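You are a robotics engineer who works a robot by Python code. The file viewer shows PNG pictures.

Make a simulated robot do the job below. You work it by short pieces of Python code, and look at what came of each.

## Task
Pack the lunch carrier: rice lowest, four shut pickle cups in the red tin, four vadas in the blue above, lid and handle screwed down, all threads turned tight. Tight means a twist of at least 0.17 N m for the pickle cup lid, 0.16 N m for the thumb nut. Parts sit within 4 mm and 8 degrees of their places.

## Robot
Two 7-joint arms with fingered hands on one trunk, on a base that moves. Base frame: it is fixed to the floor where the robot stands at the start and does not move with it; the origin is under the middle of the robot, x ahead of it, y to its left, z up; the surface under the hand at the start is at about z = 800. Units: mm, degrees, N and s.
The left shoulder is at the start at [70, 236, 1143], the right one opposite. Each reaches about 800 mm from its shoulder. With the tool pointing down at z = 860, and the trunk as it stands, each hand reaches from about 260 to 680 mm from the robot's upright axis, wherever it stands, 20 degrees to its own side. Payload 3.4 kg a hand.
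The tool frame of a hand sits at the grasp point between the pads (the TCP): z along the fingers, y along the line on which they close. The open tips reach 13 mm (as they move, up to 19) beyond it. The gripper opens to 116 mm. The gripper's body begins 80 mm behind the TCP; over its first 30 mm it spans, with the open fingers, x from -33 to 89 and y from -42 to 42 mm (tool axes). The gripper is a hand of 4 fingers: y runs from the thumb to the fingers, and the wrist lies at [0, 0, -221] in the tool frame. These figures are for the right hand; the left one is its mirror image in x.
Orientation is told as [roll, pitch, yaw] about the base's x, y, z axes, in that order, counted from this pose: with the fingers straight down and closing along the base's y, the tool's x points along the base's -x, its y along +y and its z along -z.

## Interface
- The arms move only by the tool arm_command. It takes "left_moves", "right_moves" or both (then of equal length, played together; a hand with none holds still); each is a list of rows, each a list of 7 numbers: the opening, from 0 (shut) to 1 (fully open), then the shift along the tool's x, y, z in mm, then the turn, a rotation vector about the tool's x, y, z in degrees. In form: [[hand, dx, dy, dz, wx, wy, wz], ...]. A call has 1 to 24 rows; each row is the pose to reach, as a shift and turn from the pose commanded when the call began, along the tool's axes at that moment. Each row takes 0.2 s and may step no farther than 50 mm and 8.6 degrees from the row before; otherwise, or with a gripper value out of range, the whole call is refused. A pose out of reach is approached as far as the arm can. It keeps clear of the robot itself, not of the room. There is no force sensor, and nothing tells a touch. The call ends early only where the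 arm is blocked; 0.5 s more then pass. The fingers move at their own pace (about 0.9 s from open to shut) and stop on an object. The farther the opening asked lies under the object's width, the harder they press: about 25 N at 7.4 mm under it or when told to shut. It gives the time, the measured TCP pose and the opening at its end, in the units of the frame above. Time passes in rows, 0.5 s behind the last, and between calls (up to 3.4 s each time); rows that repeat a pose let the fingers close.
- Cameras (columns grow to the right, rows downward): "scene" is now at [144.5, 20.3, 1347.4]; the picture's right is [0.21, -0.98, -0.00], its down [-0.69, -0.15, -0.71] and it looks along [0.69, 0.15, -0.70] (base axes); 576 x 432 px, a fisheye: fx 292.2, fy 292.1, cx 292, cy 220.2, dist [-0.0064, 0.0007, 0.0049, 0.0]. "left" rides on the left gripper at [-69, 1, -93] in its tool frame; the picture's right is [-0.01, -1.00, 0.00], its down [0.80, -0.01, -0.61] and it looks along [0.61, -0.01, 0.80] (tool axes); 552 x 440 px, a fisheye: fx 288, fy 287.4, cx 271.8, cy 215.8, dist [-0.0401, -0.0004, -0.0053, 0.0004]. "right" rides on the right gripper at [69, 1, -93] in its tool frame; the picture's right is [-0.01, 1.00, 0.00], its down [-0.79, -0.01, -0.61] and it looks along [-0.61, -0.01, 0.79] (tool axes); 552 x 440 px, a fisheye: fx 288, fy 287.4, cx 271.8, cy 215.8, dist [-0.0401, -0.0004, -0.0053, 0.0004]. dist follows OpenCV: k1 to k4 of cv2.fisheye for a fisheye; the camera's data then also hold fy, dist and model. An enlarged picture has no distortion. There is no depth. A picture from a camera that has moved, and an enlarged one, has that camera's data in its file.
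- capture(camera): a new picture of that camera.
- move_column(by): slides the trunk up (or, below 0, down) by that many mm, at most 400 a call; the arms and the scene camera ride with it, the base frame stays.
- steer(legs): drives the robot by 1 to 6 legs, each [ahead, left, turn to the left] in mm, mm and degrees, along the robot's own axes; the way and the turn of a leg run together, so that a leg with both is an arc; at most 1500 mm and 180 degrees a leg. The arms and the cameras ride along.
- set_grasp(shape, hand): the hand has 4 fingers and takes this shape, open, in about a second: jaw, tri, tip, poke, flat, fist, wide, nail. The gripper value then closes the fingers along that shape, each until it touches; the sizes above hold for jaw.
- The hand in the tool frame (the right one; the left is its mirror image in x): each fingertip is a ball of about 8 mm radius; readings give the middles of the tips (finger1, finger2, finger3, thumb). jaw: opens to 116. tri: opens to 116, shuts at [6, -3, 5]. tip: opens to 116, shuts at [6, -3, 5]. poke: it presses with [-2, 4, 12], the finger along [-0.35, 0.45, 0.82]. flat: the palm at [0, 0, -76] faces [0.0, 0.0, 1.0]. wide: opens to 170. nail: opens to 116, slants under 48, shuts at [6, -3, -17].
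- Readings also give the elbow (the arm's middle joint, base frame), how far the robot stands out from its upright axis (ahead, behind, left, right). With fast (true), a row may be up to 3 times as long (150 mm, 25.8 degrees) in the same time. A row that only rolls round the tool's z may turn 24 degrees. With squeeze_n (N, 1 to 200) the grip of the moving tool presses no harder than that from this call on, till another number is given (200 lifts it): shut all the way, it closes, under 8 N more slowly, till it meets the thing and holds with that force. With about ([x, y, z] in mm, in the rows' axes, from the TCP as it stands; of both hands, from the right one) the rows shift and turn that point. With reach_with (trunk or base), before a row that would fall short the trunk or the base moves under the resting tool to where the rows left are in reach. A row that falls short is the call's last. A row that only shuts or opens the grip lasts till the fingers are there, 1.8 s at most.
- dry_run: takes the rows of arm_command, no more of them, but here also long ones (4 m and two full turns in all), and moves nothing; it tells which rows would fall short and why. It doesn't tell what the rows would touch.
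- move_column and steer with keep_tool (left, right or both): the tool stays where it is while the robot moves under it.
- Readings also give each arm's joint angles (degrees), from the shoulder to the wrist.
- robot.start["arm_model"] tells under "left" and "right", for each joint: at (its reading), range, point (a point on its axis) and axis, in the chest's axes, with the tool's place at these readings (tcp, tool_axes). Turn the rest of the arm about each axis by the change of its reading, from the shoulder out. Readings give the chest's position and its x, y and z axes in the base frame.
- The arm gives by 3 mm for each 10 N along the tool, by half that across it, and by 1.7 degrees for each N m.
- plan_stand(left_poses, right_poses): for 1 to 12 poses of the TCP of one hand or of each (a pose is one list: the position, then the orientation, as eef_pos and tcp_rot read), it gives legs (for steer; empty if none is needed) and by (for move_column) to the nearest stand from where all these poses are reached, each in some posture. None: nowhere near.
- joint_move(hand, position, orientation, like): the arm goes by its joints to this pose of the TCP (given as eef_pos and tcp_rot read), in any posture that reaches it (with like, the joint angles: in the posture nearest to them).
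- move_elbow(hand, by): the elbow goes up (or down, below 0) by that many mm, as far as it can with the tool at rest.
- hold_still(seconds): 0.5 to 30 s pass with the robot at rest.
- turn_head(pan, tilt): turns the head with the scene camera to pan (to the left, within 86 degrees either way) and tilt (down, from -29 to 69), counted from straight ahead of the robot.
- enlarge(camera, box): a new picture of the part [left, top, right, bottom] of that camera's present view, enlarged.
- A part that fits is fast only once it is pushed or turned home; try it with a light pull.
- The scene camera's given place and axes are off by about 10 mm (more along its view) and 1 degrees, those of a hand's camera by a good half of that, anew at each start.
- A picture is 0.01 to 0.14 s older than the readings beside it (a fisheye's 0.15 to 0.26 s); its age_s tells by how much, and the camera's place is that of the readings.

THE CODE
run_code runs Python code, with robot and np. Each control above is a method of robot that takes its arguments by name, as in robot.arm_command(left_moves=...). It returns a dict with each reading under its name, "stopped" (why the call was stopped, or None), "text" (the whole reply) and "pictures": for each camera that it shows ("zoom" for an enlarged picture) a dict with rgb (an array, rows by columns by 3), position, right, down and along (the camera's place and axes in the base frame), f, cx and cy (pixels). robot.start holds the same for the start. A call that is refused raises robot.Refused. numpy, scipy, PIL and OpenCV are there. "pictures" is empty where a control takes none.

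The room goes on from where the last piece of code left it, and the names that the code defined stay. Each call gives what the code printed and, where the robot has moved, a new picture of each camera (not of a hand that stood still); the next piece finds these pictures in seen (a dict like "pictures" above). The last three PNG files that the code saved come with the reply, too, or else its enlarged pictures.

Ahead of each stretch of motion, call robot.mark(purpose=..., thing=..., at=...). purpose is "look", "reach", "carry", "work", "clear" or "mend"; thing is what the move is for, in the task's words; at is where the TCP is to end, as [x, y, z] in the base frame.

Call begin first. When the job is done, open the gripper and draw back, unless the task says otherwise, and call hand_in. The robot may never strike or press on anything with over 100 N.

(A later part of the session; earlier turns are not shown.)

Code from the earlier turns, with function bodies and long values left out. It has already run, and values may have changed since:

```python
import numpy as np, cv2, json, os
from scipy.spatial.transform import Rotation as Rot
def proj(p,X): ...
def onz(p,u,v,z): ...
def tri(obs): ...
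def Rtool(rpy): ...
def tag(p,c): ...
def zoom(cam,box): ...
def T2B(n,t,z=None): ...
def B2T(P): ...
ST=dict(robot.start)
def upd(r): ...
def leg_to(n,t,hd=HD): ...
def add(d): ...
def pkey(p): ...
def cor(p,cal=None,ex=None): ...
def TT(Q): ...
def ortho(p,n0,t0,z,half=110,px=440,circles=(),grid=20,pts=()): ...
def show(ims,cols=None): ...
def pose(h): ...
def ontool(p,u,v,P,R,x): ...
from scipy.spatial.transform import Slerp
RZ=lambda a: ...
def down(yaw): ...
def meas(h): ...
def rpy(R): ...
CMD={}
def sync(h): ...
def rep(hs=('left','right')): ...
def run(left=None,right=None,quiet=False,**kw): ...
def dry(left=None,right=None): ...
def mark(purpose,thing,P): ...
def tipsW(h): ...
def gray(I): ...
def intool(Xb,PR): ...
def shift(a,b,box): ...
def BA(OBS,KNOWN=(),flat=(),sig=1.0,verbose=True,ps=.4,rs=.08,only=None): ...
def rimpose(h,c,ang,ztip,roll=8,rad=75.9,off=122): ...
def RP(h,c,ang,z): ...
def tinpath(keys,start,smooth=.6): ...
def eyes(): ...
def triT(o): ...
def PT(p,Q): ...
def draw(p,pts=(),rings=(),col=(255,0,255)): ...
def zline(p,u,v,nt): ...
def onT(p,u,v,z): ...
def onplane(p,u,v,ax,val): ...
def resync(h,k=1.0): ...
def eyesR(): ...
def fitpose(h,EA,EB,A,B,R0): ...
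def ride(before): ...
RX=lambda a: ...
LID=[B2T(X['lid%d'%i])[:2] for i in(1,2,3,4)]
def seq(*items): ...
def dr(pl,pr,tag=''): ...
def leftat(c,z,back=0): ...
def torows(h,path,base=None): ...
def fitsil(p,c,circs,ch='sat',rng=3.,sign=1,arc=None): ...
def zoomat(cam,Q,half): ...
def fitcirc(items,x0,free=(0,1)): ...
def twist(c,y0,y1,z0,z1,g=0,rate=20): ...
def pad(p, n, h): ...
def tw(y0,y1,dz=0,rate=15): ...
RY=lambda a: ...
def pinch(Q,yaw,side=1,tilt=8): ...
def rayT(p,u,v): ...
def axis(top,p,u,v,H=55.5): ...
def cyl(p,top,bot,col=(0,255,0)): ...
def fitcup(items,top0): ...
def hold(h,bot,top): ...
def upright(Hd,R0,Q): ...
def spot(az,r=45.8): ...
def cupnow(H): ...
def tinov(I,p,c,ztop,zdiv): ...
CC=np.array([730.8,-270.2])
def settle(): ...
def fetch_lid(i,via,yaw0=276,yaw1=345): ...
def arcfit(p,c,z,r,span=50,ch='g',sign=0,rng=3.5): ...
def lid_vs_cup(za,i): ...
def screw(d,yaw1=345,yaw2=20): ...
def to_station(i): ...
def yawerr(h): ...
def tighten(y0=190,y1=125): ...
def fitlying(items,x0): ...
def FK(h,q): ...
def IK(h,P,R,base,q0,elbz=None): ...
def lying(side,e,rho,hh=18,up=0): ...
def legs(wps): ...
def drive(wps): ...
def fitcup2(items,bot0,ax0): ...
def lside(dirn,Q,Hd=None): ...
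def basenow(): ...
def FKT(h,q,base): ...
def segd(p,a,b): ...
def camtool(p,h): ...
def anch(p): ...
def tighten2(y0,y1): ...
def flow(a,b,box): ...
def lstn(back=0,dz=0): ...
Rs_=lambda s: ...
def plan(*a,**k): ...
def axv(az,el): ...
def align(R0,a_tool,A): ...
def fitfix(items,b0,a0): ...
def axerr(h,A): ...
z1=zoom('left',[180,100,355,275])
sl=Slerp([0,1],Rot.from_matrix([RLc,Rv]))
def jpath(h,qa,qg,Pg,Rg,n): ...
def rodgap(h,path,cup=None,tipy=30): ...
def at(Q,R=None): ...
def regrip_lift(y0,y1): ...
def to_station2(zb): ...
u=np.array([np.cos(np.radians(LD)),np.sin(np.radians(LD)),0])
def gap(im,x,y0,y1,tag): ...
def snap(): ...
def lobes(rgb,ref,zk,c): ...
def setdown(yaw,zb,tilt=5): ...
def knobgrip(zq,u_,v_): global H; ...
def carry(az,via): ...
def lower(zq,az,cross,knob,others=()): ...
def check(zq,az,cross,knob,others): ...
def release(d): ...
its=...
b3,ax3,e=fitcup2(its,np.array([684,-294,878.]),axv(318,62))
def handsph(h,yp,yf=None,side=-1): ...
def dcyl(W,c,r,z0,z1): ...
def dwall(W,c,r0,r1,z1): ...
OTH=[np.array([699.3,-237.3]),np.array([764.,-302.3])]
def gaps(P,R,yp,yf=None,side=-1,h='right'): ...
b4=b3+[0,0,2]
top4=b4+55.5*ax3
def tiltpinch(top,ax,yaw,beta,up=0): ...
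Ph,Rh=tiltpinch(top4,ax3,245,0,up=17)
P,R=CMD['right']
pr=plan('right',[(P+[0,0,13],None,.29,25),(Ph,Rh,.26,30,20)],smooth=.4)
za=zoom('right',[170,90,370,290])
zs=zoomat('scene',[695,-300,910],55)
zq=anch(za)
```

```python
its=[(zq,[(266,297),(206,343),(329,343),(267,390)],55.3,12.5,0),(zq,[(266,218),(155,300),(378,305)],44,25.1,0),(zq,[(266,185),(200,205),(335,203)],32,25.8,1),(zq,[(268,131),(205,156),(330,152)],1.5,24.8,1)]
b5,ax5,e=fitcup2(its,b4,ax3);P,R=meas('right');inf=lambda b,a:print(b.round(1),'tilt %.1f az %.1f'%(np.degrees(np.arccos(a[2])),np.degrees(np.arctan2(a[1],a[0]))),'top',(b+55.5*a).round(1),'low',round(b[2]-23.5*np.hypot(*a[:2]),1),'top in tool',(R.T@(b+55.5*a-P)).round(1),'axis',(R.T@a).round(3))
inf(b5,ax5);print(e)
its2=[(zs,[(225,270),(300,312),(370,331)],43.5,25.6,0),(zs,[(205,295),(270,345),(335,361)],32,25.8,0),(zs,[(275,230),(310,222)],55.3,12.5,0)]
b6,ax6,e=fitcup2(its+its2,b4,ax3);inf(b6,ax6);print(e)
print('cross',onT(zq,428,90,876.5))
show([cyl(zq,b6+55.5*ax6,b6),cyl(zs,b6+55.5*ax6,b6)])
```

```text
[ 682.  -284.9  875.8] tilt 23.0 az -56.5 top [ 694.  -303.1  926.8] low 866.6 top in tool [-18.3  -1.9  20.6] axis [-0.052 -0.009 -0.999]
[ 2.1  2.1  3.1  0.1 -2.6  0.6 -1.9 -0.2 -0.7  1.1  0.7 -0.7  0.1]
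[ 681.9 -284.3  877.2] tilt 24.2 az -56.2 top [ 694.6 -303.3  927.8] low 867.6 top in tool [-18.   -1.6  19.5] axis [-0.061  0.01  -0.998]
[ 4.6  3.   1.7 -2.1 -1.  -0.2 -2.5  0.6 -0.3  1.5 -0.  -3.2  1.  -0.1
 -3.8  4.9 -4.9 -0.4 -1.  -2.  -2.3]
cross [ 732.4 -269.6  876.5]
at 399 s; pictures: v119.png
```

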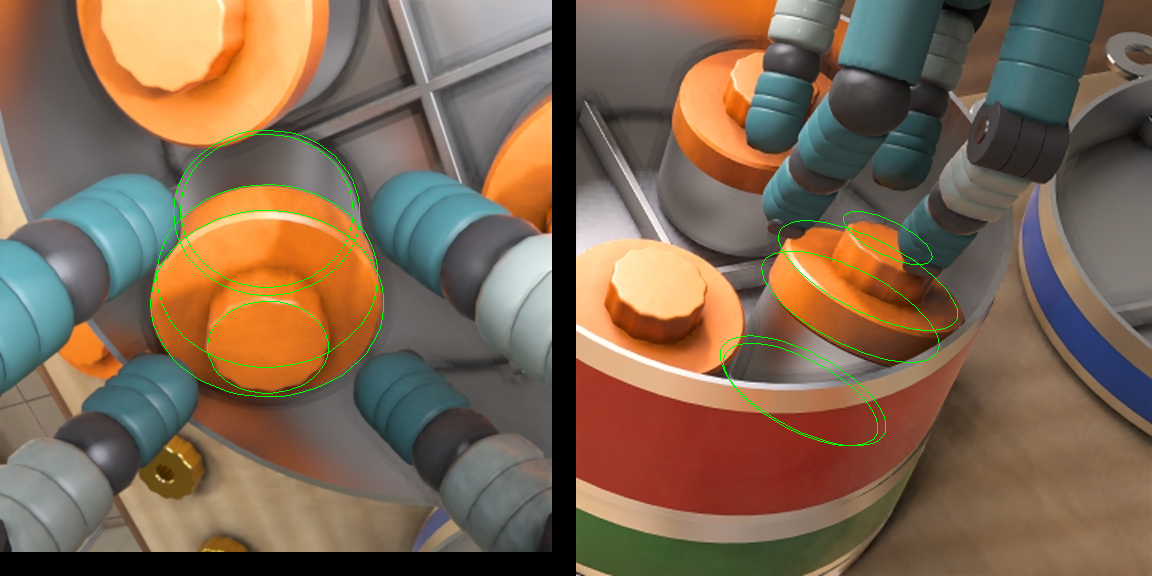

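```python
top5=b5+55.5*ax5
for yaw in(240,246,252,258):
    for beta in(1,-1,-3):
        P_,R_=tiltpinch(top5,ax5,yaw,beta);g1=gaps(P_,R_,22.5);g2=gaps(P_,R_,21,7);print(yaw,beta,{k:min(g1[k],g2[k]) for k in g1})
print('cup2 now',onT(zq,170,35,921.7),'scene',onT(zs,78,287,921.7))
for tl in(0,3,6,9):
    for yaw in(223,225,227): print(tl,yaw,gaps(*pinch([*spot(225),921.2],yaw,-1,tl),24))
```

```text
240 1 {'wall': 8.9, 'rodL': 61.3, 'rodR': -0.3, 'cup0': 11.3, 'cup1': 9.0}
240 -1 {'wall': 8.9, 'rodL': 57.5, 'rodR': 2.8, 'cup0': 10.0, 'cup1': 8.4}
240 -3 {'wall': 8.9, 'rodL': 53.8, 'rodR': 6.1, 'cup0': 8.8, 'cup1': 7.8}
246 1 {'wall': 6.8, 'rodL': 56.8, 'rodR': 1.8, 'cup0': 11.5, 'cup1': 12.6}
246 -1 {'wall': 6.8, 'rodL': 52.6, 'rodR': 5.2, 'cup0': 10.5, 'cup1': 12.1}
246 -3 {'wall': 6.8, 'rodL': 48.4, 'rodR': 8.6, 'cup0': 9.6, 'cup1': 11.6}
252 1 {'wall': 4.8, 'rodL': 53.7, 'rodR': 4.1, 'cup0': 11.6, 'cup1': 14.9}
252 -1 {'wall': 4.8, 'rodL': 49.3, 'rodR': 7.6, 'cup0': 10.5, 'cup1': 14.9}
252 -3 {'wall': 4.9, 'rodL': 44.8, 'rodR': 11.1, 'cup0': 9.6, 'cup1': 14.8}
258 1 {'wall': 2.9, 'rodL': 52.3, 'rodR': 6.4, 'cup0': 12.6, 'cup1': 14.5}
258 -1 {'wall': 3.0, 'rodL': 47.6, 'rodR': 9.9, 'cup0': 11.5, 'cup1': 14.5}
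258 -3 {'wall': 3.0, 'rodL': 43.0, 'rodR': 13.3, 'cup0': 10.6, 'cup1': 14.5}
cup2 now [ 699.7 -240.1  921.7] scene [ 696.5 -235.7  921.7]
0 223 {'wall': 12.3, 'rodL': 41.8, 'rodR': 7.9, 'cup0': 0.6, 'cup1': -0.5}
0 225 {'wall': 13.1, 'rodL': 38.8, 'rodR': 9.2, 'cup0': 0.4, 'cup1': 0.5}
0 227 {'wall': 12.5, 'rodL': 35.9, 'rodR': 10.6, 'cup0': -0.5, 'cup1': 0.6}
3 223 {'wall': 11.8, 'rodL': 44.4, 'rodR': 6.1, 'cup0': 1.5, 'cup1': -0.5}
3 225 {'wall': 12.6, 'rodL': 41.7, 'rodR': 7.2, 'cup0': 0.4, 'cup1': 0.4}
3 227 {'wall': 12.0, 'rodL': 39.1, 'rodR': 8.5, 'cup0': -0.5, 'cup1': 1.6}
6 223 {'wall': 11.2, 'rodL': 47.6, 'rodR': 4.4, 'cup0': 1.9, 'cup1': 0.3}
6 225 {'wall': 12.0, 'rodL': 45.1, 'rodR': 5.4, 'cup0': 0.9, 'cup1': 1.0}
6 227 {'wall': 11.5, 'rodL': 42.8, 'rodR': 6.5, 'cup0': 0.3, 'cup1': 2.0}
9 223 {'wall': 10.6, 'rodL': 51.2, 'rodR': 3.0, 'cup0': 3.3, 'cup1': 2.4}
9 225 {'wall': 11.5, 'rodL': 49.0, 'rodR': 3.7, 'cup0': 2.7, 'cup1': 2.7}
9 227 {'wall': 10.9, 'rodL': 47.0, 'rodR': 4.6, 'cup0': 2.3, 'cup1': 3.4}
at 399 s; pictures: none, as the robot has not moved
```

```python
P,R=CMD['right'];Q=P+R@[-.3,-2.3,17.3]
mark('mend','pickle cup',Q)
run(right=plan('right',[(Q-9*R[:,2],None,.235,25),(Q,None,.235,15)],smooth=.3));print(ST['right_fingertips'])
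za=zoom('right',[190,130,355,295]);zs=zoomat('scene',[695,-300,910],55);show([za['rgb'],zs['rgb']])
```

```text
right at [ 702.5 -288.3  932.4] [ -20.5    8.5 -117.1] err [ 0.  -1.3 -0.6] [ 0.05  0.15 -0.55] w 28.1 j [82, 55, -87, 73, -73, 94, -137]
[[18.7, 22.3, 5.0], [-19.4, 21.4, 3.5], [-19.2, -22.0, 4.3], [18.5, -21.8, 4.3]]
at 401 s; pictures: scene, right, v120.png
```

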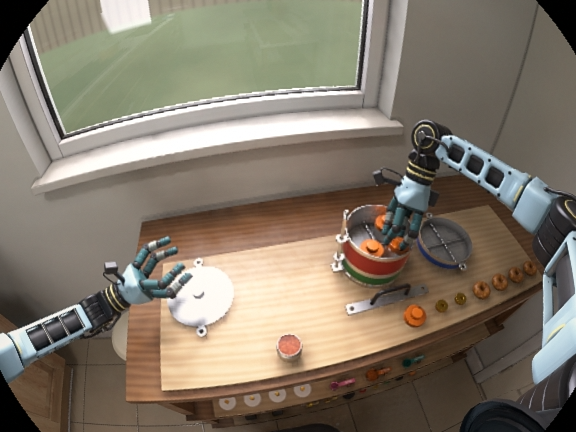

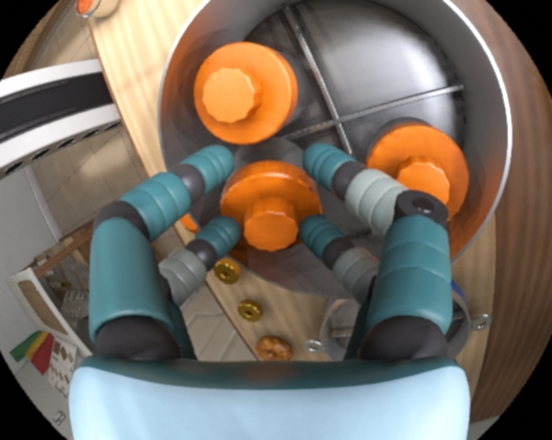

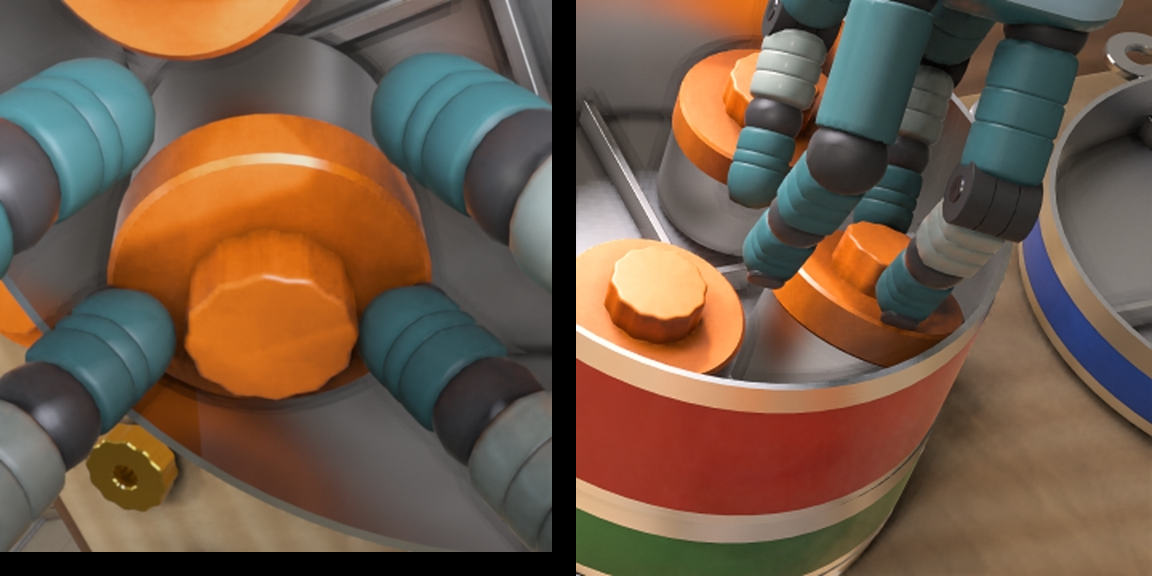

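```python
P,R=CMD['right'];Q=P+R@[0,.3,1.3]
run(right=[(Q,R,g) for g in(.235,.235,.1,.1,.1)]);print(ST['right_fingertips']);z0=zoom('right',[190,130,355,295])
at_=np.array([-.052,-.005,-1]);at_/=np.linalg.norm(at_);kt=np.array([-18.3,.4,4.8]);H=(kt-55.5*at_,at_)
Rf=align(down(225),at_,np.array([0,0,1.]));K0=Q+R@kt;Kf=np.array([*spot(225),928.5])+(K0-(meas('right')[0]+meas('right')[1]@kt))*[1,1,0]*.7-[1.2,.3,0]*0
sl=Slerp([0,1],Rot.from_matrix([R,Rf]));wp=[]
for s,dz in((0,4),(.33,6),(.66,5),(1,1.5)):
    r=sl(s).as_matrix();k=K0+(Kf-K0)*min(1,s*1.5)+[0,0,dz-(1.5 if s==1 else 0)];wp.append((k-r@kt,r,.1,15,18))
pr=plan('right',wp,smooth=.4);print([min(gaps(p,r,21,10).values()) for p,r,g in pr],K0,Kf)
mark('mend','pickle cup',wp[-1][0])
run(right=pr,quiet=True);settle();rep(['right']);print(ST['right_fingertips'],cupnow(H))
za=zoom('right',[130,0,410,280]);z1=zoom('right',[190,130,355,295]);zs=zoomat('scene',[695,-300,910],55);zq=anch(za);show([z0['rgb'],z1['rgb'],za['rgb'],zs['rgb']],2)
```

```text
right at [ 701.5 -287.9  932.1] [ -20.4    8.6 -117.1] err [-0.9 -1.2  0.4] [ 0.09  0.01 -0.56] w 15.8 j [81, 55, -87, 73, -74, 94, -137]
[[18.9, 2.9, -0.7], [-19.5, 17.3, 4.0], [-19.0, -17.8, 3.5], [18.2, -8.4, 1.5]]
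Traceback (most recent call last):
  File "code178", line 4, in <module>
    Rf=align(down(225),at_,np.array([0,0,1.]));K0=Q+R@kt;Kf=np.array([*spot(225),928.5])+(K0-(meas('right')[0]+meas('right')[1]@kt))*[1,1,0]*.7-[1.2,.3,0]*0
                                                            ~~~~~~~~~~~~~~~~~~~~~~~~~~~~~~~~~~~~~~~~~~~~~~~~~~~~~~~~~~~~~~~~~~~~~~~~~~~~~~~~~~~^~~~~~~~~~~~~
ValueError: operands could not be broadcast together with shapes (3,) (0,)
at 406 s; pictures: scene, right, 707_zoom.png
```

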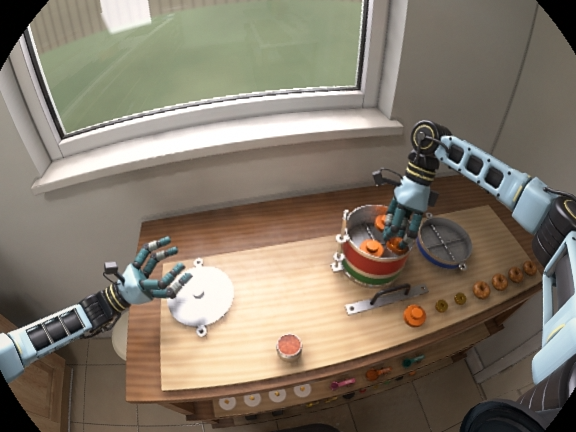

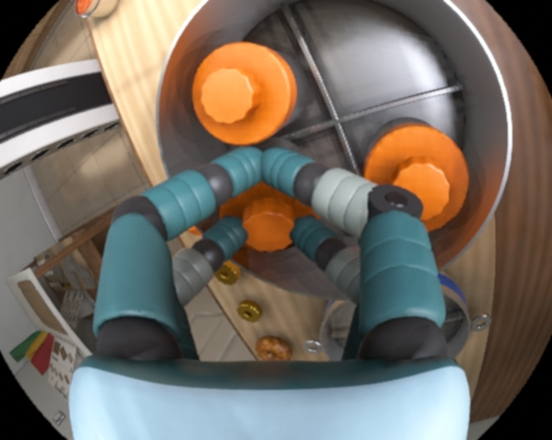

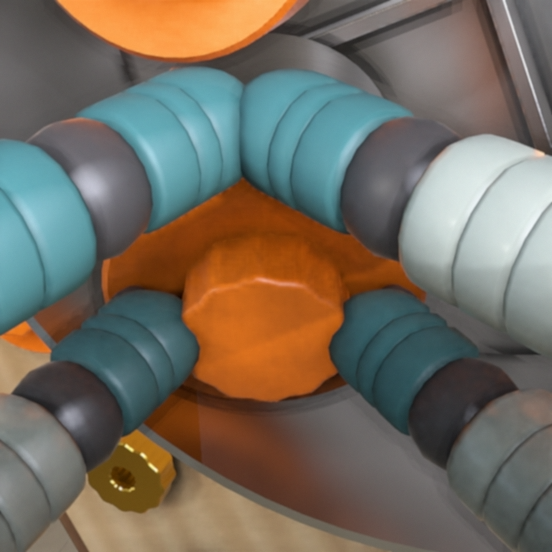

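```python
Rf=align(down(225),at_,np.array([0,0,1.]));K0=Q+R@kt;Kf=K0+[5.5,.8,2.5]
sl=Slerp([0,1],Rot.from_matrix([R,Rf]));wp=[]
for s,dz in((0,5),(.33,5),(.66,3),(1,0)):
    r=sl(s).as_matrix();k=K0+(Kf-K0)*min(1,s*1.5)+[0,0,dz];wp.append((k-r@kt,r,.1,15,18))
pr=plan('right',wp,smooth=.4);print([min(gaps(p,r,21,10).values()) for p,r,g in pr],K0,Kf)
mark('mend','pickle cup',wp[-1][0])
run(right=pr,quiet=True);settle();rep(['right']);print(ST['right_fingertips'],cupnow(H))
za=zoom('right',[130,0,410,280]);z1=zoom('right',[190,130,355,295]);zs=zoomat('scene',[695,-300,910],55);zq=anch(za);show([z0['rgb'],z1['rgb'],za['rgb'],zs['rgb']],2)
```

```text
[7.4, 8.7, 10.2, 10.6, 10.4, 10.6, 11.3, 11.8, 10.9, 9.4, 8.3, 8.0, 8.1] [ 693.44230317 -301.72300009  924.41815803] [ 698.94230317 -300.92300009  926.91815803]
right at [ 712.2 -287.5  929.9] [  -0.4   -2.8 -135.4] err [ 0.5  0.  -0.9] [ 0.2  -0.05 -0.41] w 15.8 j [88, 58, -93, 92, -92, 87, -102]
[[18.9, 2.9, -0.7], [-19.5, 17.3, 4.0], [-19.0, -17.8, 3.5], [18.2, -8.4, 1.5]] (array([ 699.30422315, -300.77514636,  925.99700899]), array([ 699.34896411, -300.5767941 ,  870.49738147]))
at 410 s; pictures: scene, right, v121.png
```

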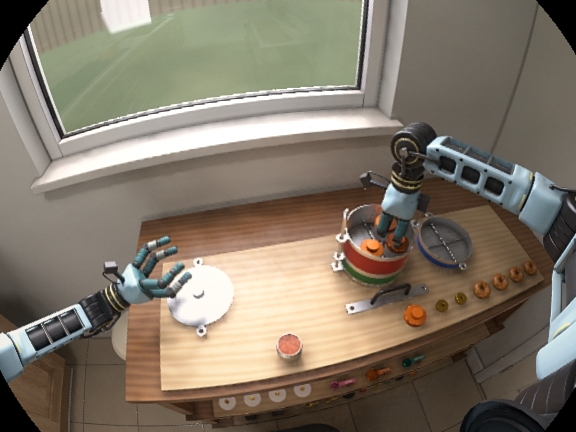

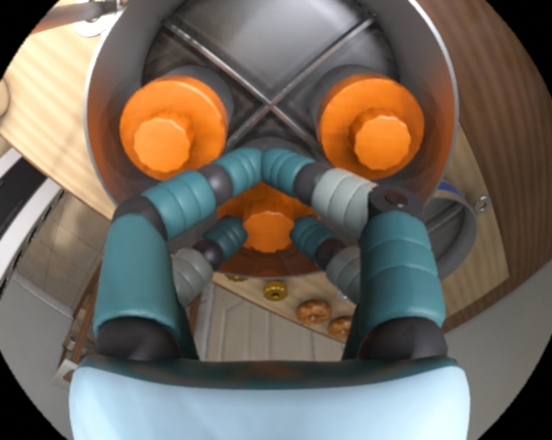

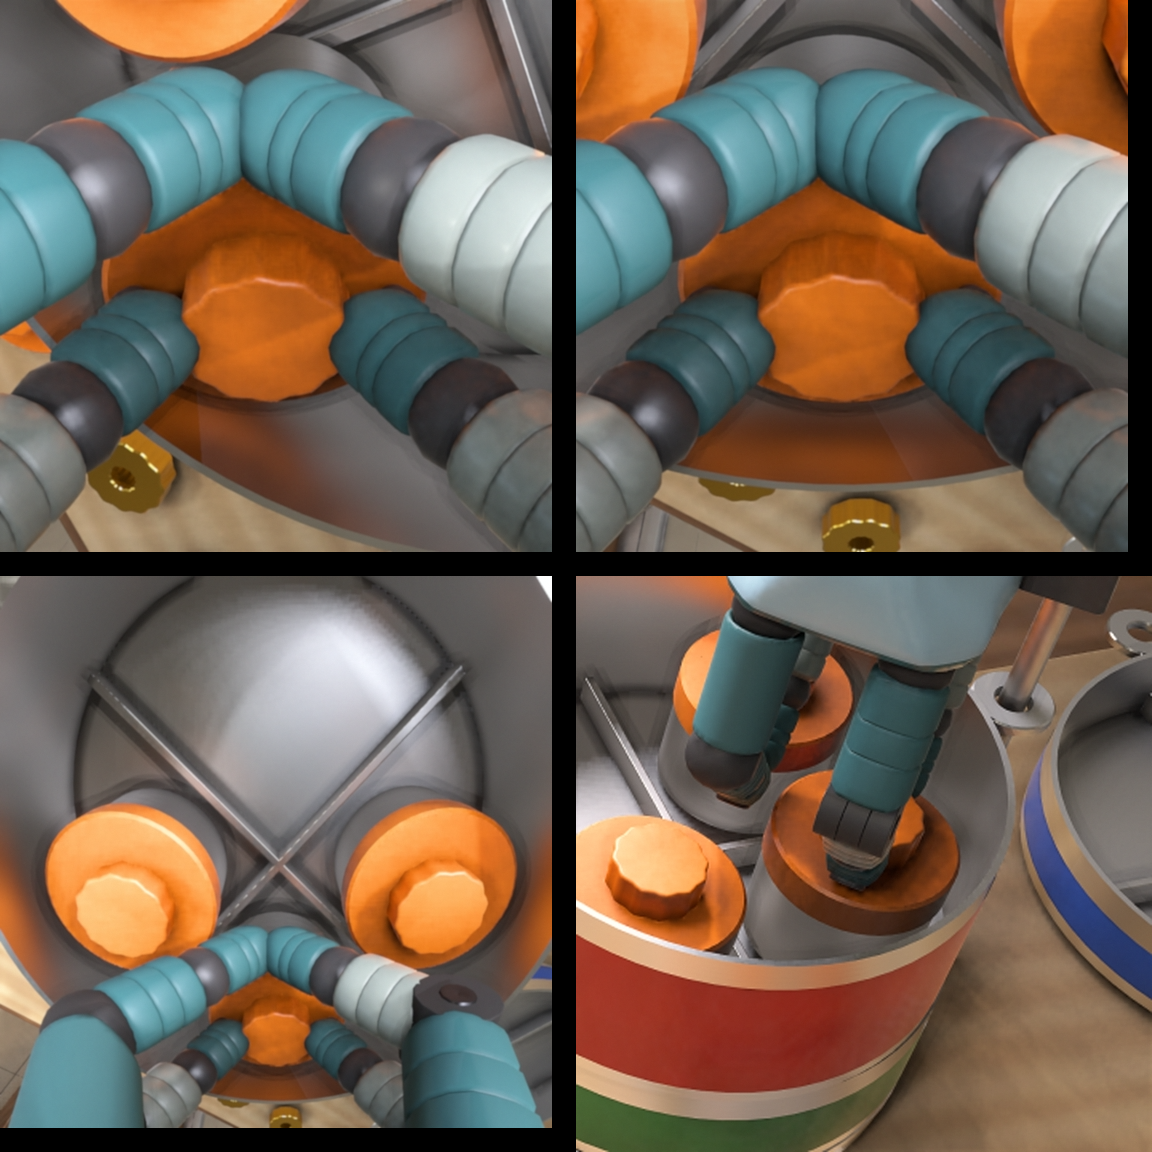

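```python
d=check(zq,225,(279,288),(275,462),[(122,342),(442,340)])
P,R=meas('right');print(gaps(P+[*d,-4.2],R,23.7))
```

```text
cross [ 732.6 -269.2  876.5] knob [ 699.8 -299.   926. ] d [ 0.6 -2.8]
others [array([-32.3,  32.2]), array([ 32.9, -33.9])] mid of others - cross [ 0.3 -0.9]
free tips [[ 727.7 -276.3  929.7]
 [ 719.2 -268.8  927.6]]
{'wall': 12.9, 'rodL': 39.2, 'rodR': 9.9, 'cup0': -0.5, 'cup1': -0.9}
at 410 s; pictures: none, as the robot has not moved
```

```python
P,R=CMD['right'];Q=P+[.5,-2.6,-2.8]
mark('mend','pickle cup',Q)
run(right=[(P+[.5,-2.6,-1],R,.1),(Q,R,.1),(Q,R,.1),(Q,R,.1),(Q,R,.27),(Q,R,.27),(Q+[0,0,2],R,.27),(Q+[0,0,6],R,.27)]);print(ST['right_fingertips'])
za=zoom('right',[130,0,410,280]);z1=zoom('right',[190,130,355,295]);zq=anch(za);show([za['rgb'],z1['rgb']])
```

```text
right at [ 712.2 -289.7  932.1] [  -0.4   -2.8 -135.4] err [-0.1  0.4 -1.9] [ 0.2  -0.05 -0.41] w 32.0 j [88, 58, -93, 91, -92, 88, -102]
[[19.0, 25.2, 4.8], [-19.0, 24.4, 5.4], [-19.4, -24.1, 5.4], [17.8, -22.6, 3.5]]
at 413 s; pictures: scene, right, v122.png
```

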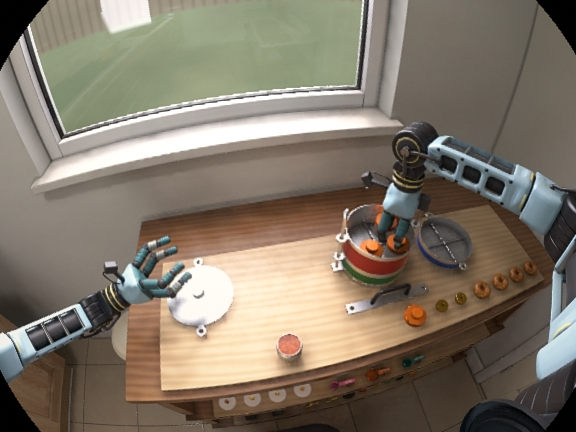

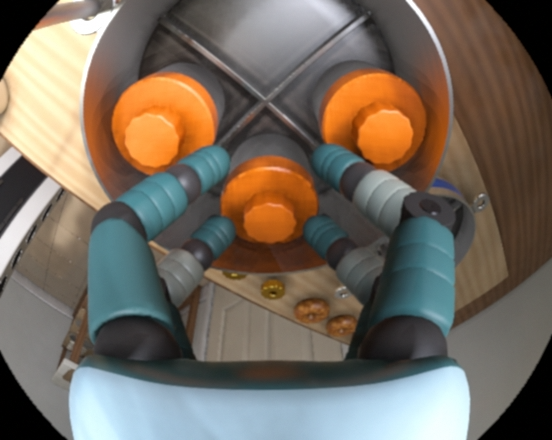

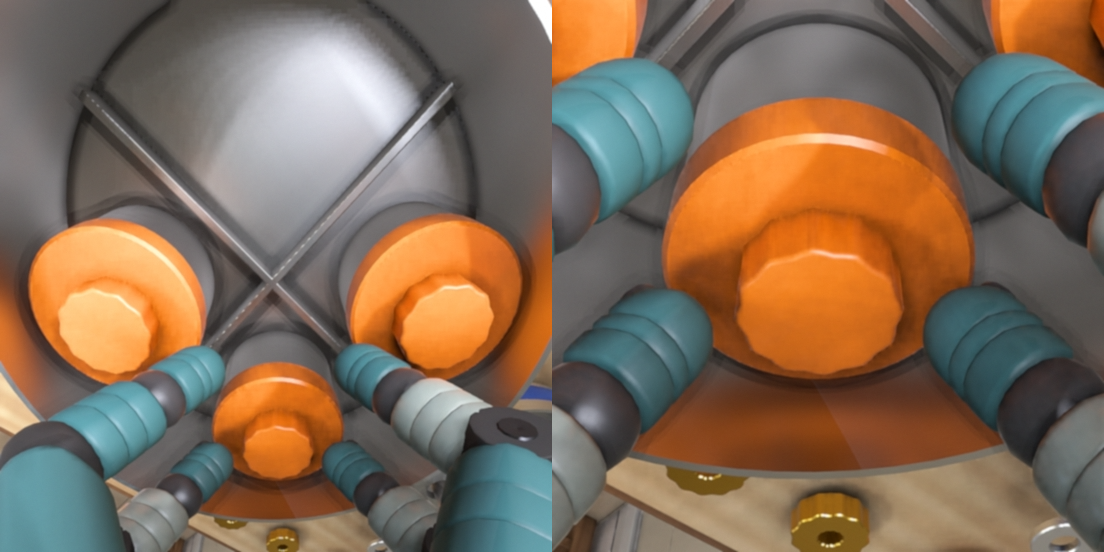

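```python
cx=onT(zq,272,281,876.5)
for nm,az,px in(('cup2',135,(104,331)),('cup1',315,(445,324)),('cup3',225,(278,452))):
    q=(onT(zq,*px,921.7)-cx)[:2];print(nm,q.round(1),'r',np.linalg.norm(q).round(1),'off',(q-(spot(az)-CC)).round(1))
```

```text
cup2 [-33.7  34.5] r 48.2 off [-1.1  2.3]
cup1 [ 36.6 -34.7] r 50.4 off [ 4.  -2.5]
cup3 [-32.2 -34.5] r 47.2 off [ 0.  -1.9]
at 413 s; pictures: none, as the robot has not moved
```

```python
resync('right',.6);P,R=CMD['right']
via=[(P+[0,0,35],down(226),.27,90),([670,-292,985],down(236),.3,140),([590,-305,945],down(256),.46,170)]
L=LID[3];pr=plan('right',via+[([*L,872],down(265),.48,150),([*L,838],down(273),.46,70),([*L,825],None,.44,30)])
print([min(gaps(p,r,8+58*g).values()) for p,r,g in pr])
if min(min(gaps(p,r,8+58*g).values()) for p,r,g in pr[1:])>3:
    za=fetch_lid(3,via,yaw0=273);l,c,c2=lid_vs_cup(za,3)
```

```text
[6.2, 10.0, 10.8, 20.5, 32.4, 24.7, 12.4, 18.3, 17.2, 17.5, 22.1, 23.1, 23.8, 24.5, 24.9, 25.0]
right at [ 555.  -313.5  824.9] [ -0.2   0.1 -87.2] err [-1.8 -1.4 -0.1] [ 0.09  0.2  -0.2 ] w 51.6 j [72, 85, -100, 123, -107, 68, -142]
right at [ 555.5 -312.6  827.7] [ -0.1   0.  -87.2] err [-1.3 -0.5  2.7] [-0.01  0.1  -0.2 ] w 35.4 j [72, 85, -100, 123, -107, 68, -142]
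[[19.3, 24.1, 4.5], [-19.1, 25.4, 4.1], [-19.1, -23.4, 3.8], [18.2, -23.1, 2.8]]
right at [554.2 -26.2 877.5] [  0.   -0.3 -15.2] err [-0.5  1.   1.5] [-0.08 -0.29 -0.2 ] w 35.4 j [81, 32, -99, 121, -104, 82, -165]
right at [554.1 -26.3 877.5] [  0.   -0.3 -15.2] err [-0.7  0.9  1.5] [-0.08 -0.29 -0.2 ] w 35.4 j [81, 32, -99, 121, -104, 82, -165]
lid [554.12 -26.6 ] 0.66 25.9 cup shoulder [553.89 -26.44] 21.3 foot [553.89 -26.44] 17.5 tcp [554.1 -26.3 877.5]
at 422 s; pictures: scene, right, v123.png, v124.png
```

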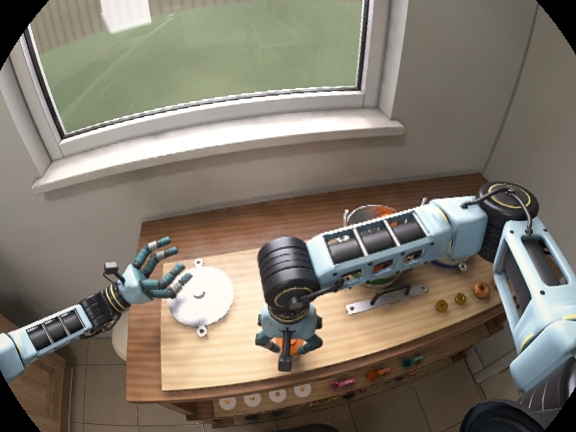

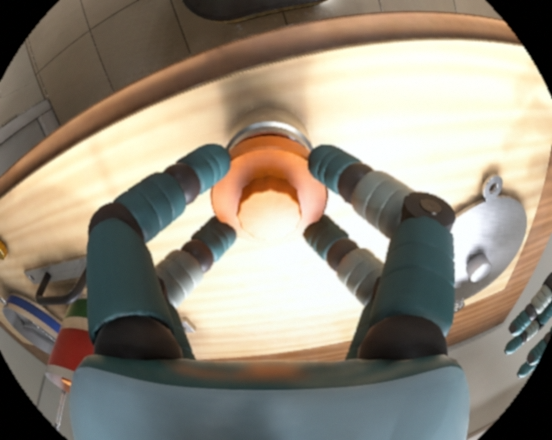

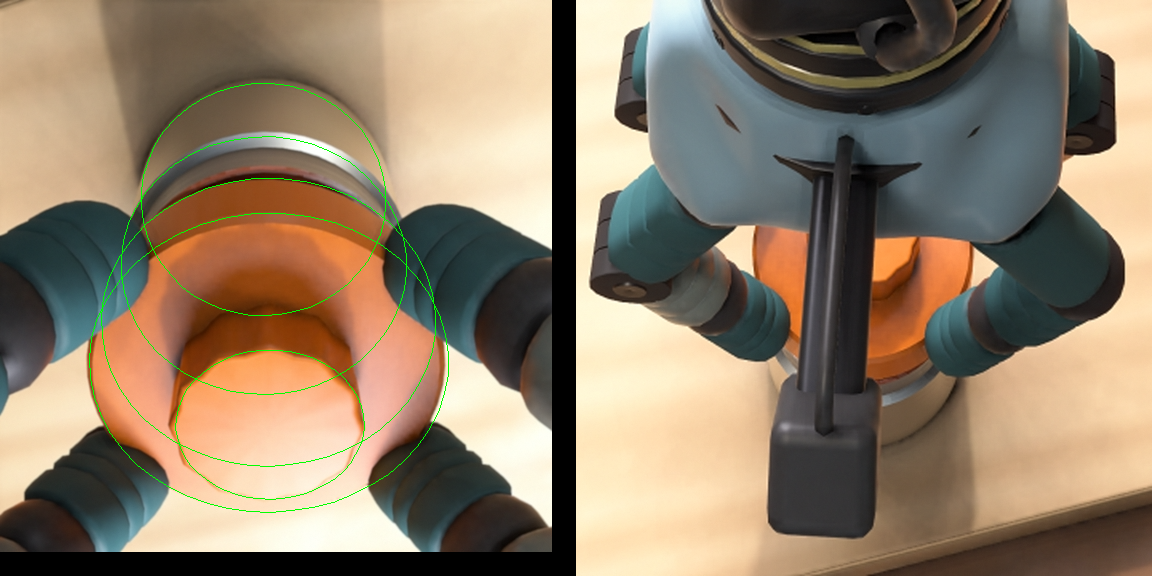

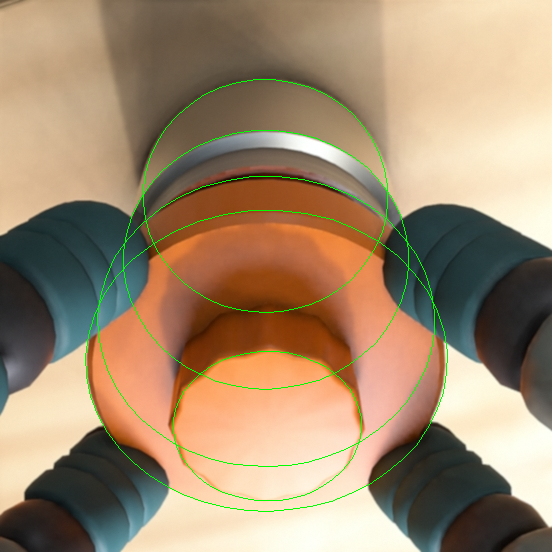

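```python
screw(np.array([-.4,.2]))
```

```text
right at [555.  -26.6 858. ] [ 0.   0.  19.8] err [0.6 0.4 3.3] [ 0.   0.  -0.2] w 35.3 j [45, 29, -69, 119, -126, 104, 148]
z from 861.5 to 858.0
right at [555.  -26.6 858. ] [ 0.   0.  19.8] err [0.6 0.4 3.3] [ 0.   0.  -0.2] w 35.3 j [45, 29, -69, 119, -126, 104, 148]
[[18.7, 22.9, 4.1], [-18.8, 24.0, 3.6], [-19.0, -22.1, 4.6], [19.4, -22.7, 2.8]]
at 428 s; pictures: scene, right, v125.png
```

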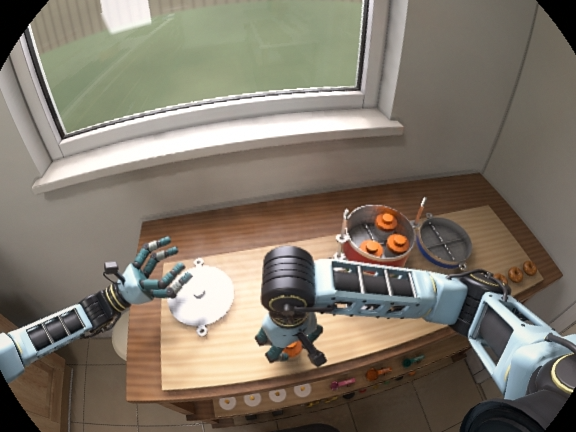

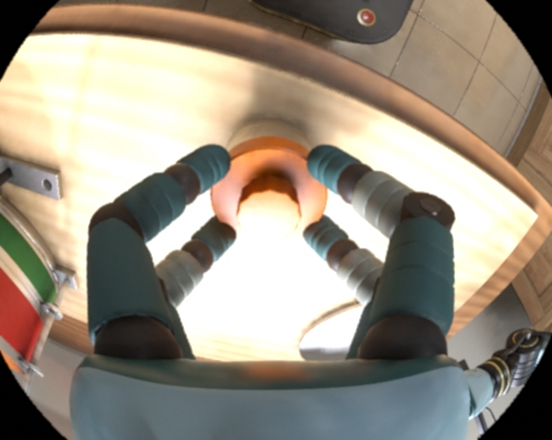

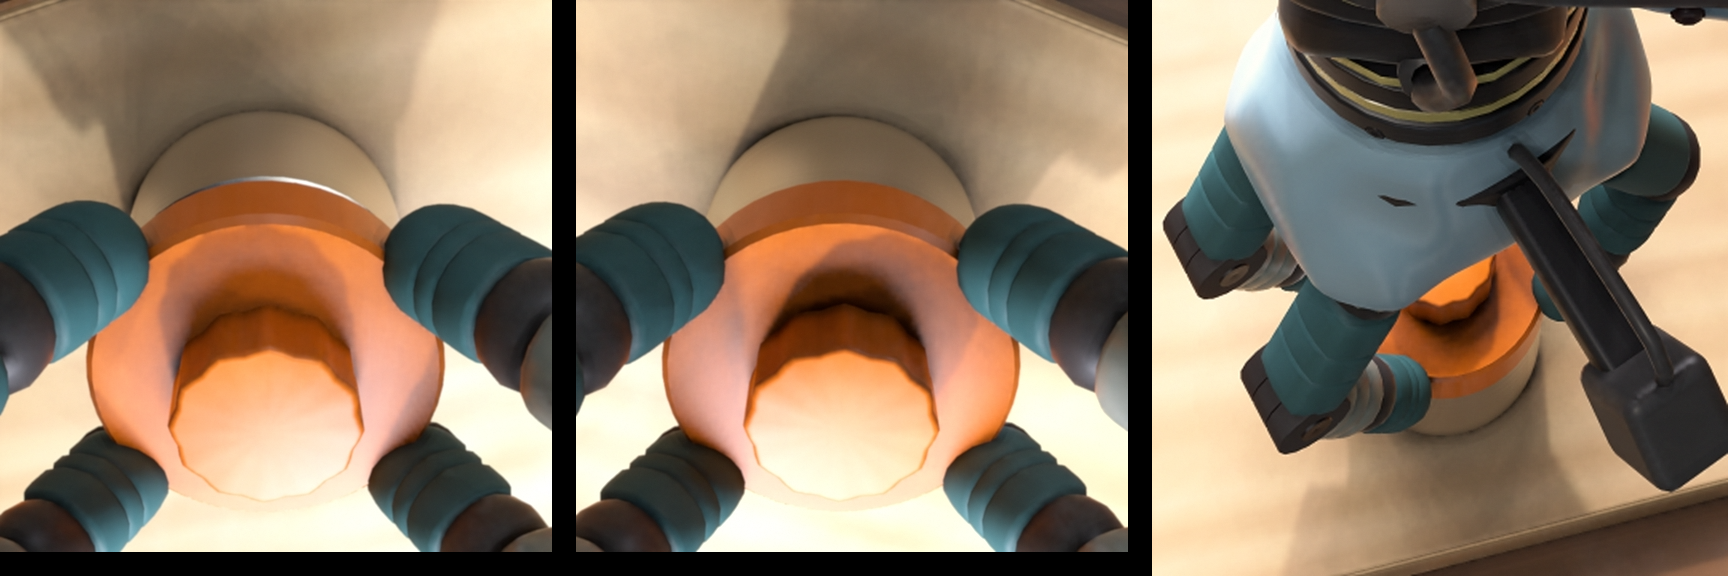

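```python
regrip_lift(20,115)
zb=meas('right')[0][2]-809;print(zb)
zl=to_station2(zb)
```

```text
right at [554.2 -25.7 850.5] [  0.   -0.3 114.5] err [-0.4  1.1 -1.8] [ 0.27  0.13 -0.5 ] w 36.1 j [58, 32, -82, 119, -118, 94, 59]
[[19.2, 26.0, 4.2], [-18.8, 24.0, 3.6], [-18.8, -24.0, 4.6], [20.2, -23.5, 4.4]]
41.5
273 273 270 264 256 246 234 224 213 195 171 145 120 96 72 53 37 24 12 4 2 (np.float64(60.9), 'row', 7, 'L', 'part', [72, 0, -93])
21 rows; every row is in reach
left fingertips at the last pose, as now bent (base frame): [[734.0, 240.0, 949.0], [738.0, 236.0, 912.0], [680.0, 180.0, 912.0], [677.0, 184.0, 950.0]]
right fingertips at the last pose, as now bent (base frame): [[701.0, 178.0, 974.0], [676.0, 207.0, 974.0], [710.0, 240.0, 974.0], [737.0, 213.0, 974.0]]
left at [734.1 -42.4 929.9] [-177.9  -81.8  112.1] err [-0.1  0.8  0.4] [-0.3   0.19  0.18] w 70.7 j [48, 31, -86, 82, -141, -30, -75]
right at [735.8 -46.5 976.7] [  0.   -0.3 114.5] err [ 0.8 -1.5 -1.8] [ 0.27  0.13 -0.5 ] w 35.8 j [77, 21, -71, 81, -104, 102, 32]
at 438 s; pictures: scene, right, left, v126.png, v127.png
```

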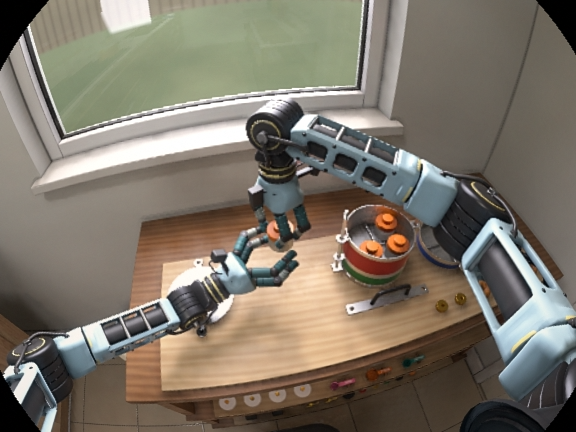

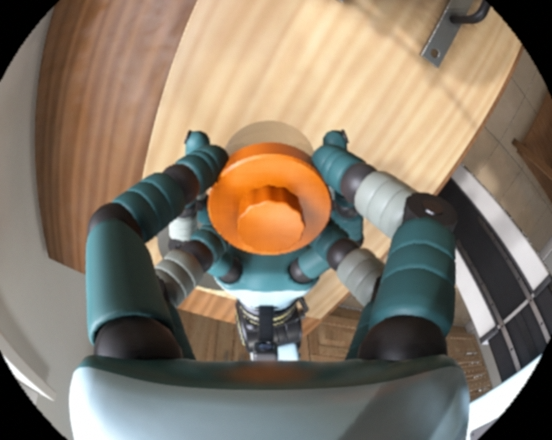

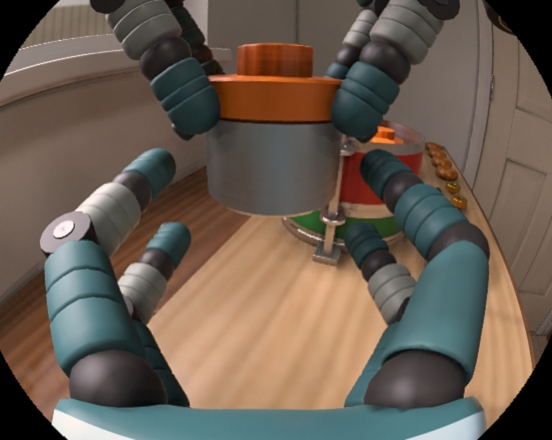

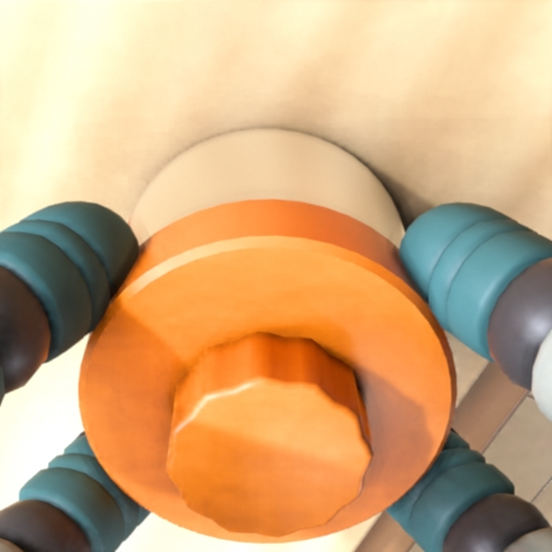

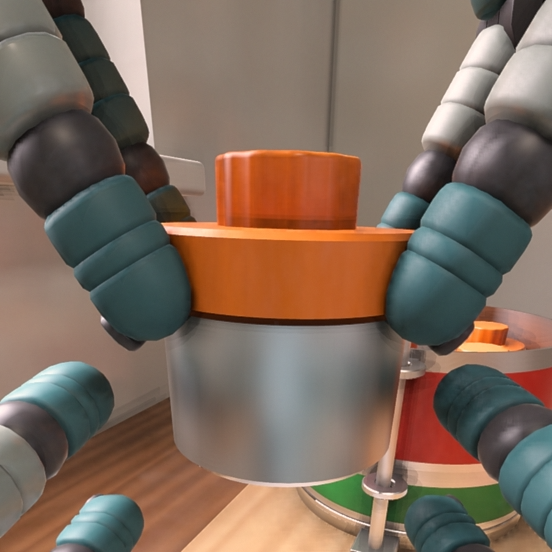

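```python
PL,RL=CMD['left'];PL=PL+7*u-2.4*RL[:,1]
mark('work','pickle cup lid',CMD['right'][0])
run(left=[((PL+CMD['left'][0])/2,RL,.58)]+[(PL,RL,g) for g in(.55,.52,.4,0,0,0)],quiet=True);rep();print(ST['left_fingertips']);j0=ST['right_joint angles'][6]
tighten2(115,57);print('j7',j0,ST['right_joint angles'][6])
```

```text
left at [734.7 -50.8 929.9] [-178.4  -81.9  112.6] err [-0.1 -0.3  0.4] [-0.18  0.17  0.18] w 35.8 j [48, 29, -86, 82, -140, -30, -76]
right at [735.8 -46.2 976.7] [  0.   -0.4 114.5] err [ 0.8 -1.2 -1.8] [ 0.36  0.17 -0.5 ] w 35.8 j [77, 21, -71, 81, -104, 102, 32]
[[-18.8, 29.8, 4.4], [18.9, 5.1, -2.0], [18.9, -5.0, -1.7], [-19.1, -28.0, 4.7]]
left at [735.6 -52.9 931.5] [-178.7  -82.   112. ] err [ 0.7 -2.4  2. ] [-0.07  0.17 -0.71] w 33.6 j [49, 29, -87, 81, -141, -30, -74]
right at [734.8 -43.7 978.8] [ 0.5 -0.5 57.4] err [-0.2  1.3  0.7] [0.69 0.15 0.4 ] w 35.8 j [77, 21, -70, 81, -104, 102, 89]
twist left -0.90 right 0.90 deg -> 0.53 / 0.53 Nm
j7 31.5 88.6
at 443 s; pictures: scene, right, left, v128.png
```

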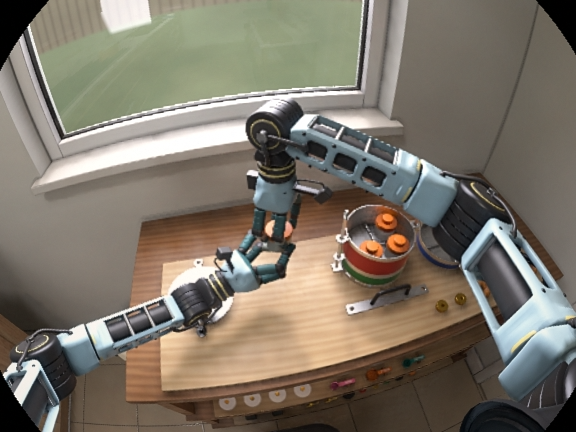

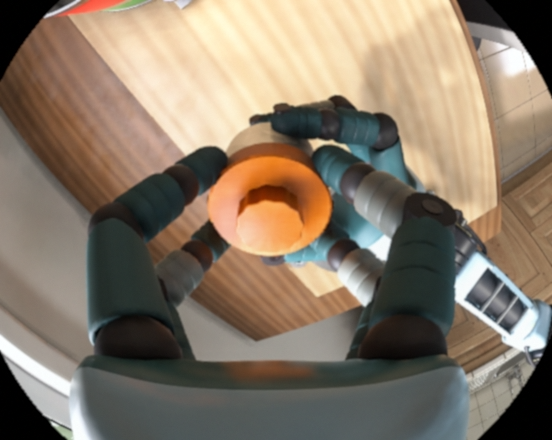

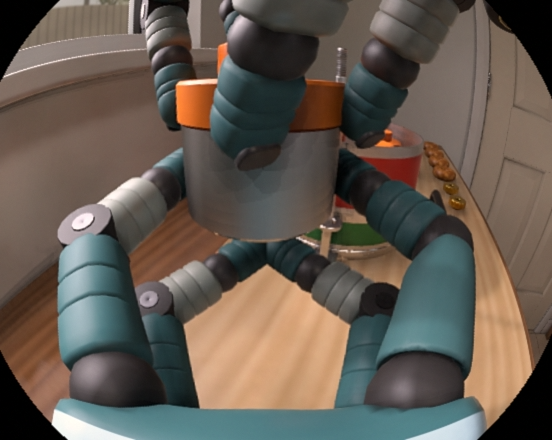

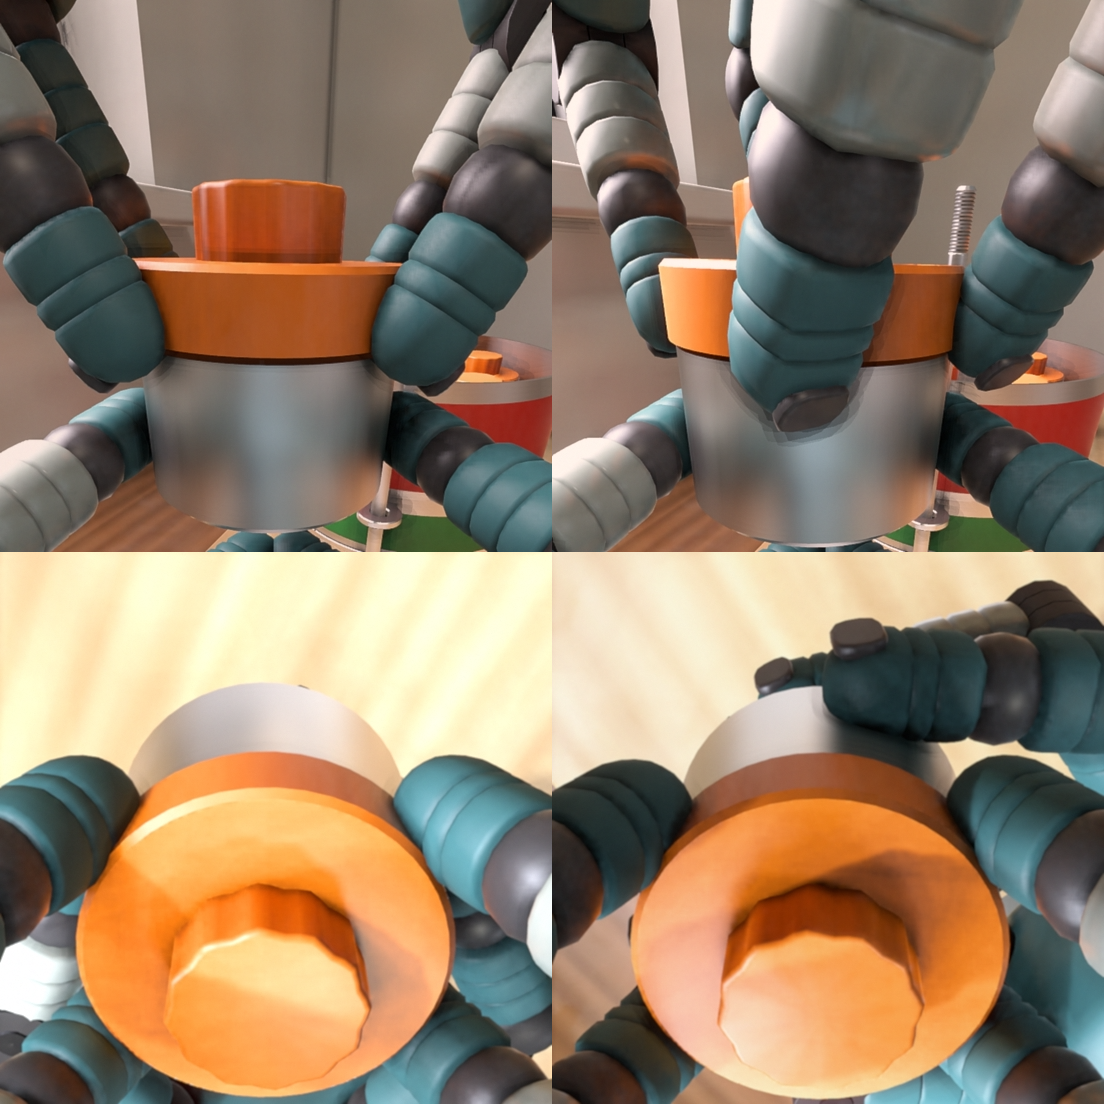

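```python
OTH=[spot(135)+[-1.1,2.3],spot(315)+[3.5,-2]]
for yaw in(45,48): print(yaw,gaps(*pinch([*spot(45),922],yaw,-1,5),23.5))
zq=setdown(47,41.3)
```

```text
45 {'wall': 12.7, 'rodL': 4.8, 'rodR': 46.3, 'cup0': 2.9, 'cup1': 4.5}
48 {'wall': 11.8, 'rodL': 6.8, 'rodR': 42.6, 'cup0': 4.5, 'cup1': 2.9}
right at [735.4 -45.6 850.6] [ 0.3  0.  46.7] err [ 0.4 -0.6  1.4] [ 0.21  0.22 -0.3 ] w 35.7 j [66, 20, -77, 75, -113, 89, 96]
right at [722.1 -60.6 881.6] [ 0.1  4.8 46.7] err [ 0.6 -1.9 -1.4] [ 0.21 -0.06 -0.31] w 31.7 j [69, 21, -76, 78, -110, 96, 97]
at 451 s; pictures: scene, right, left, v129.png
```

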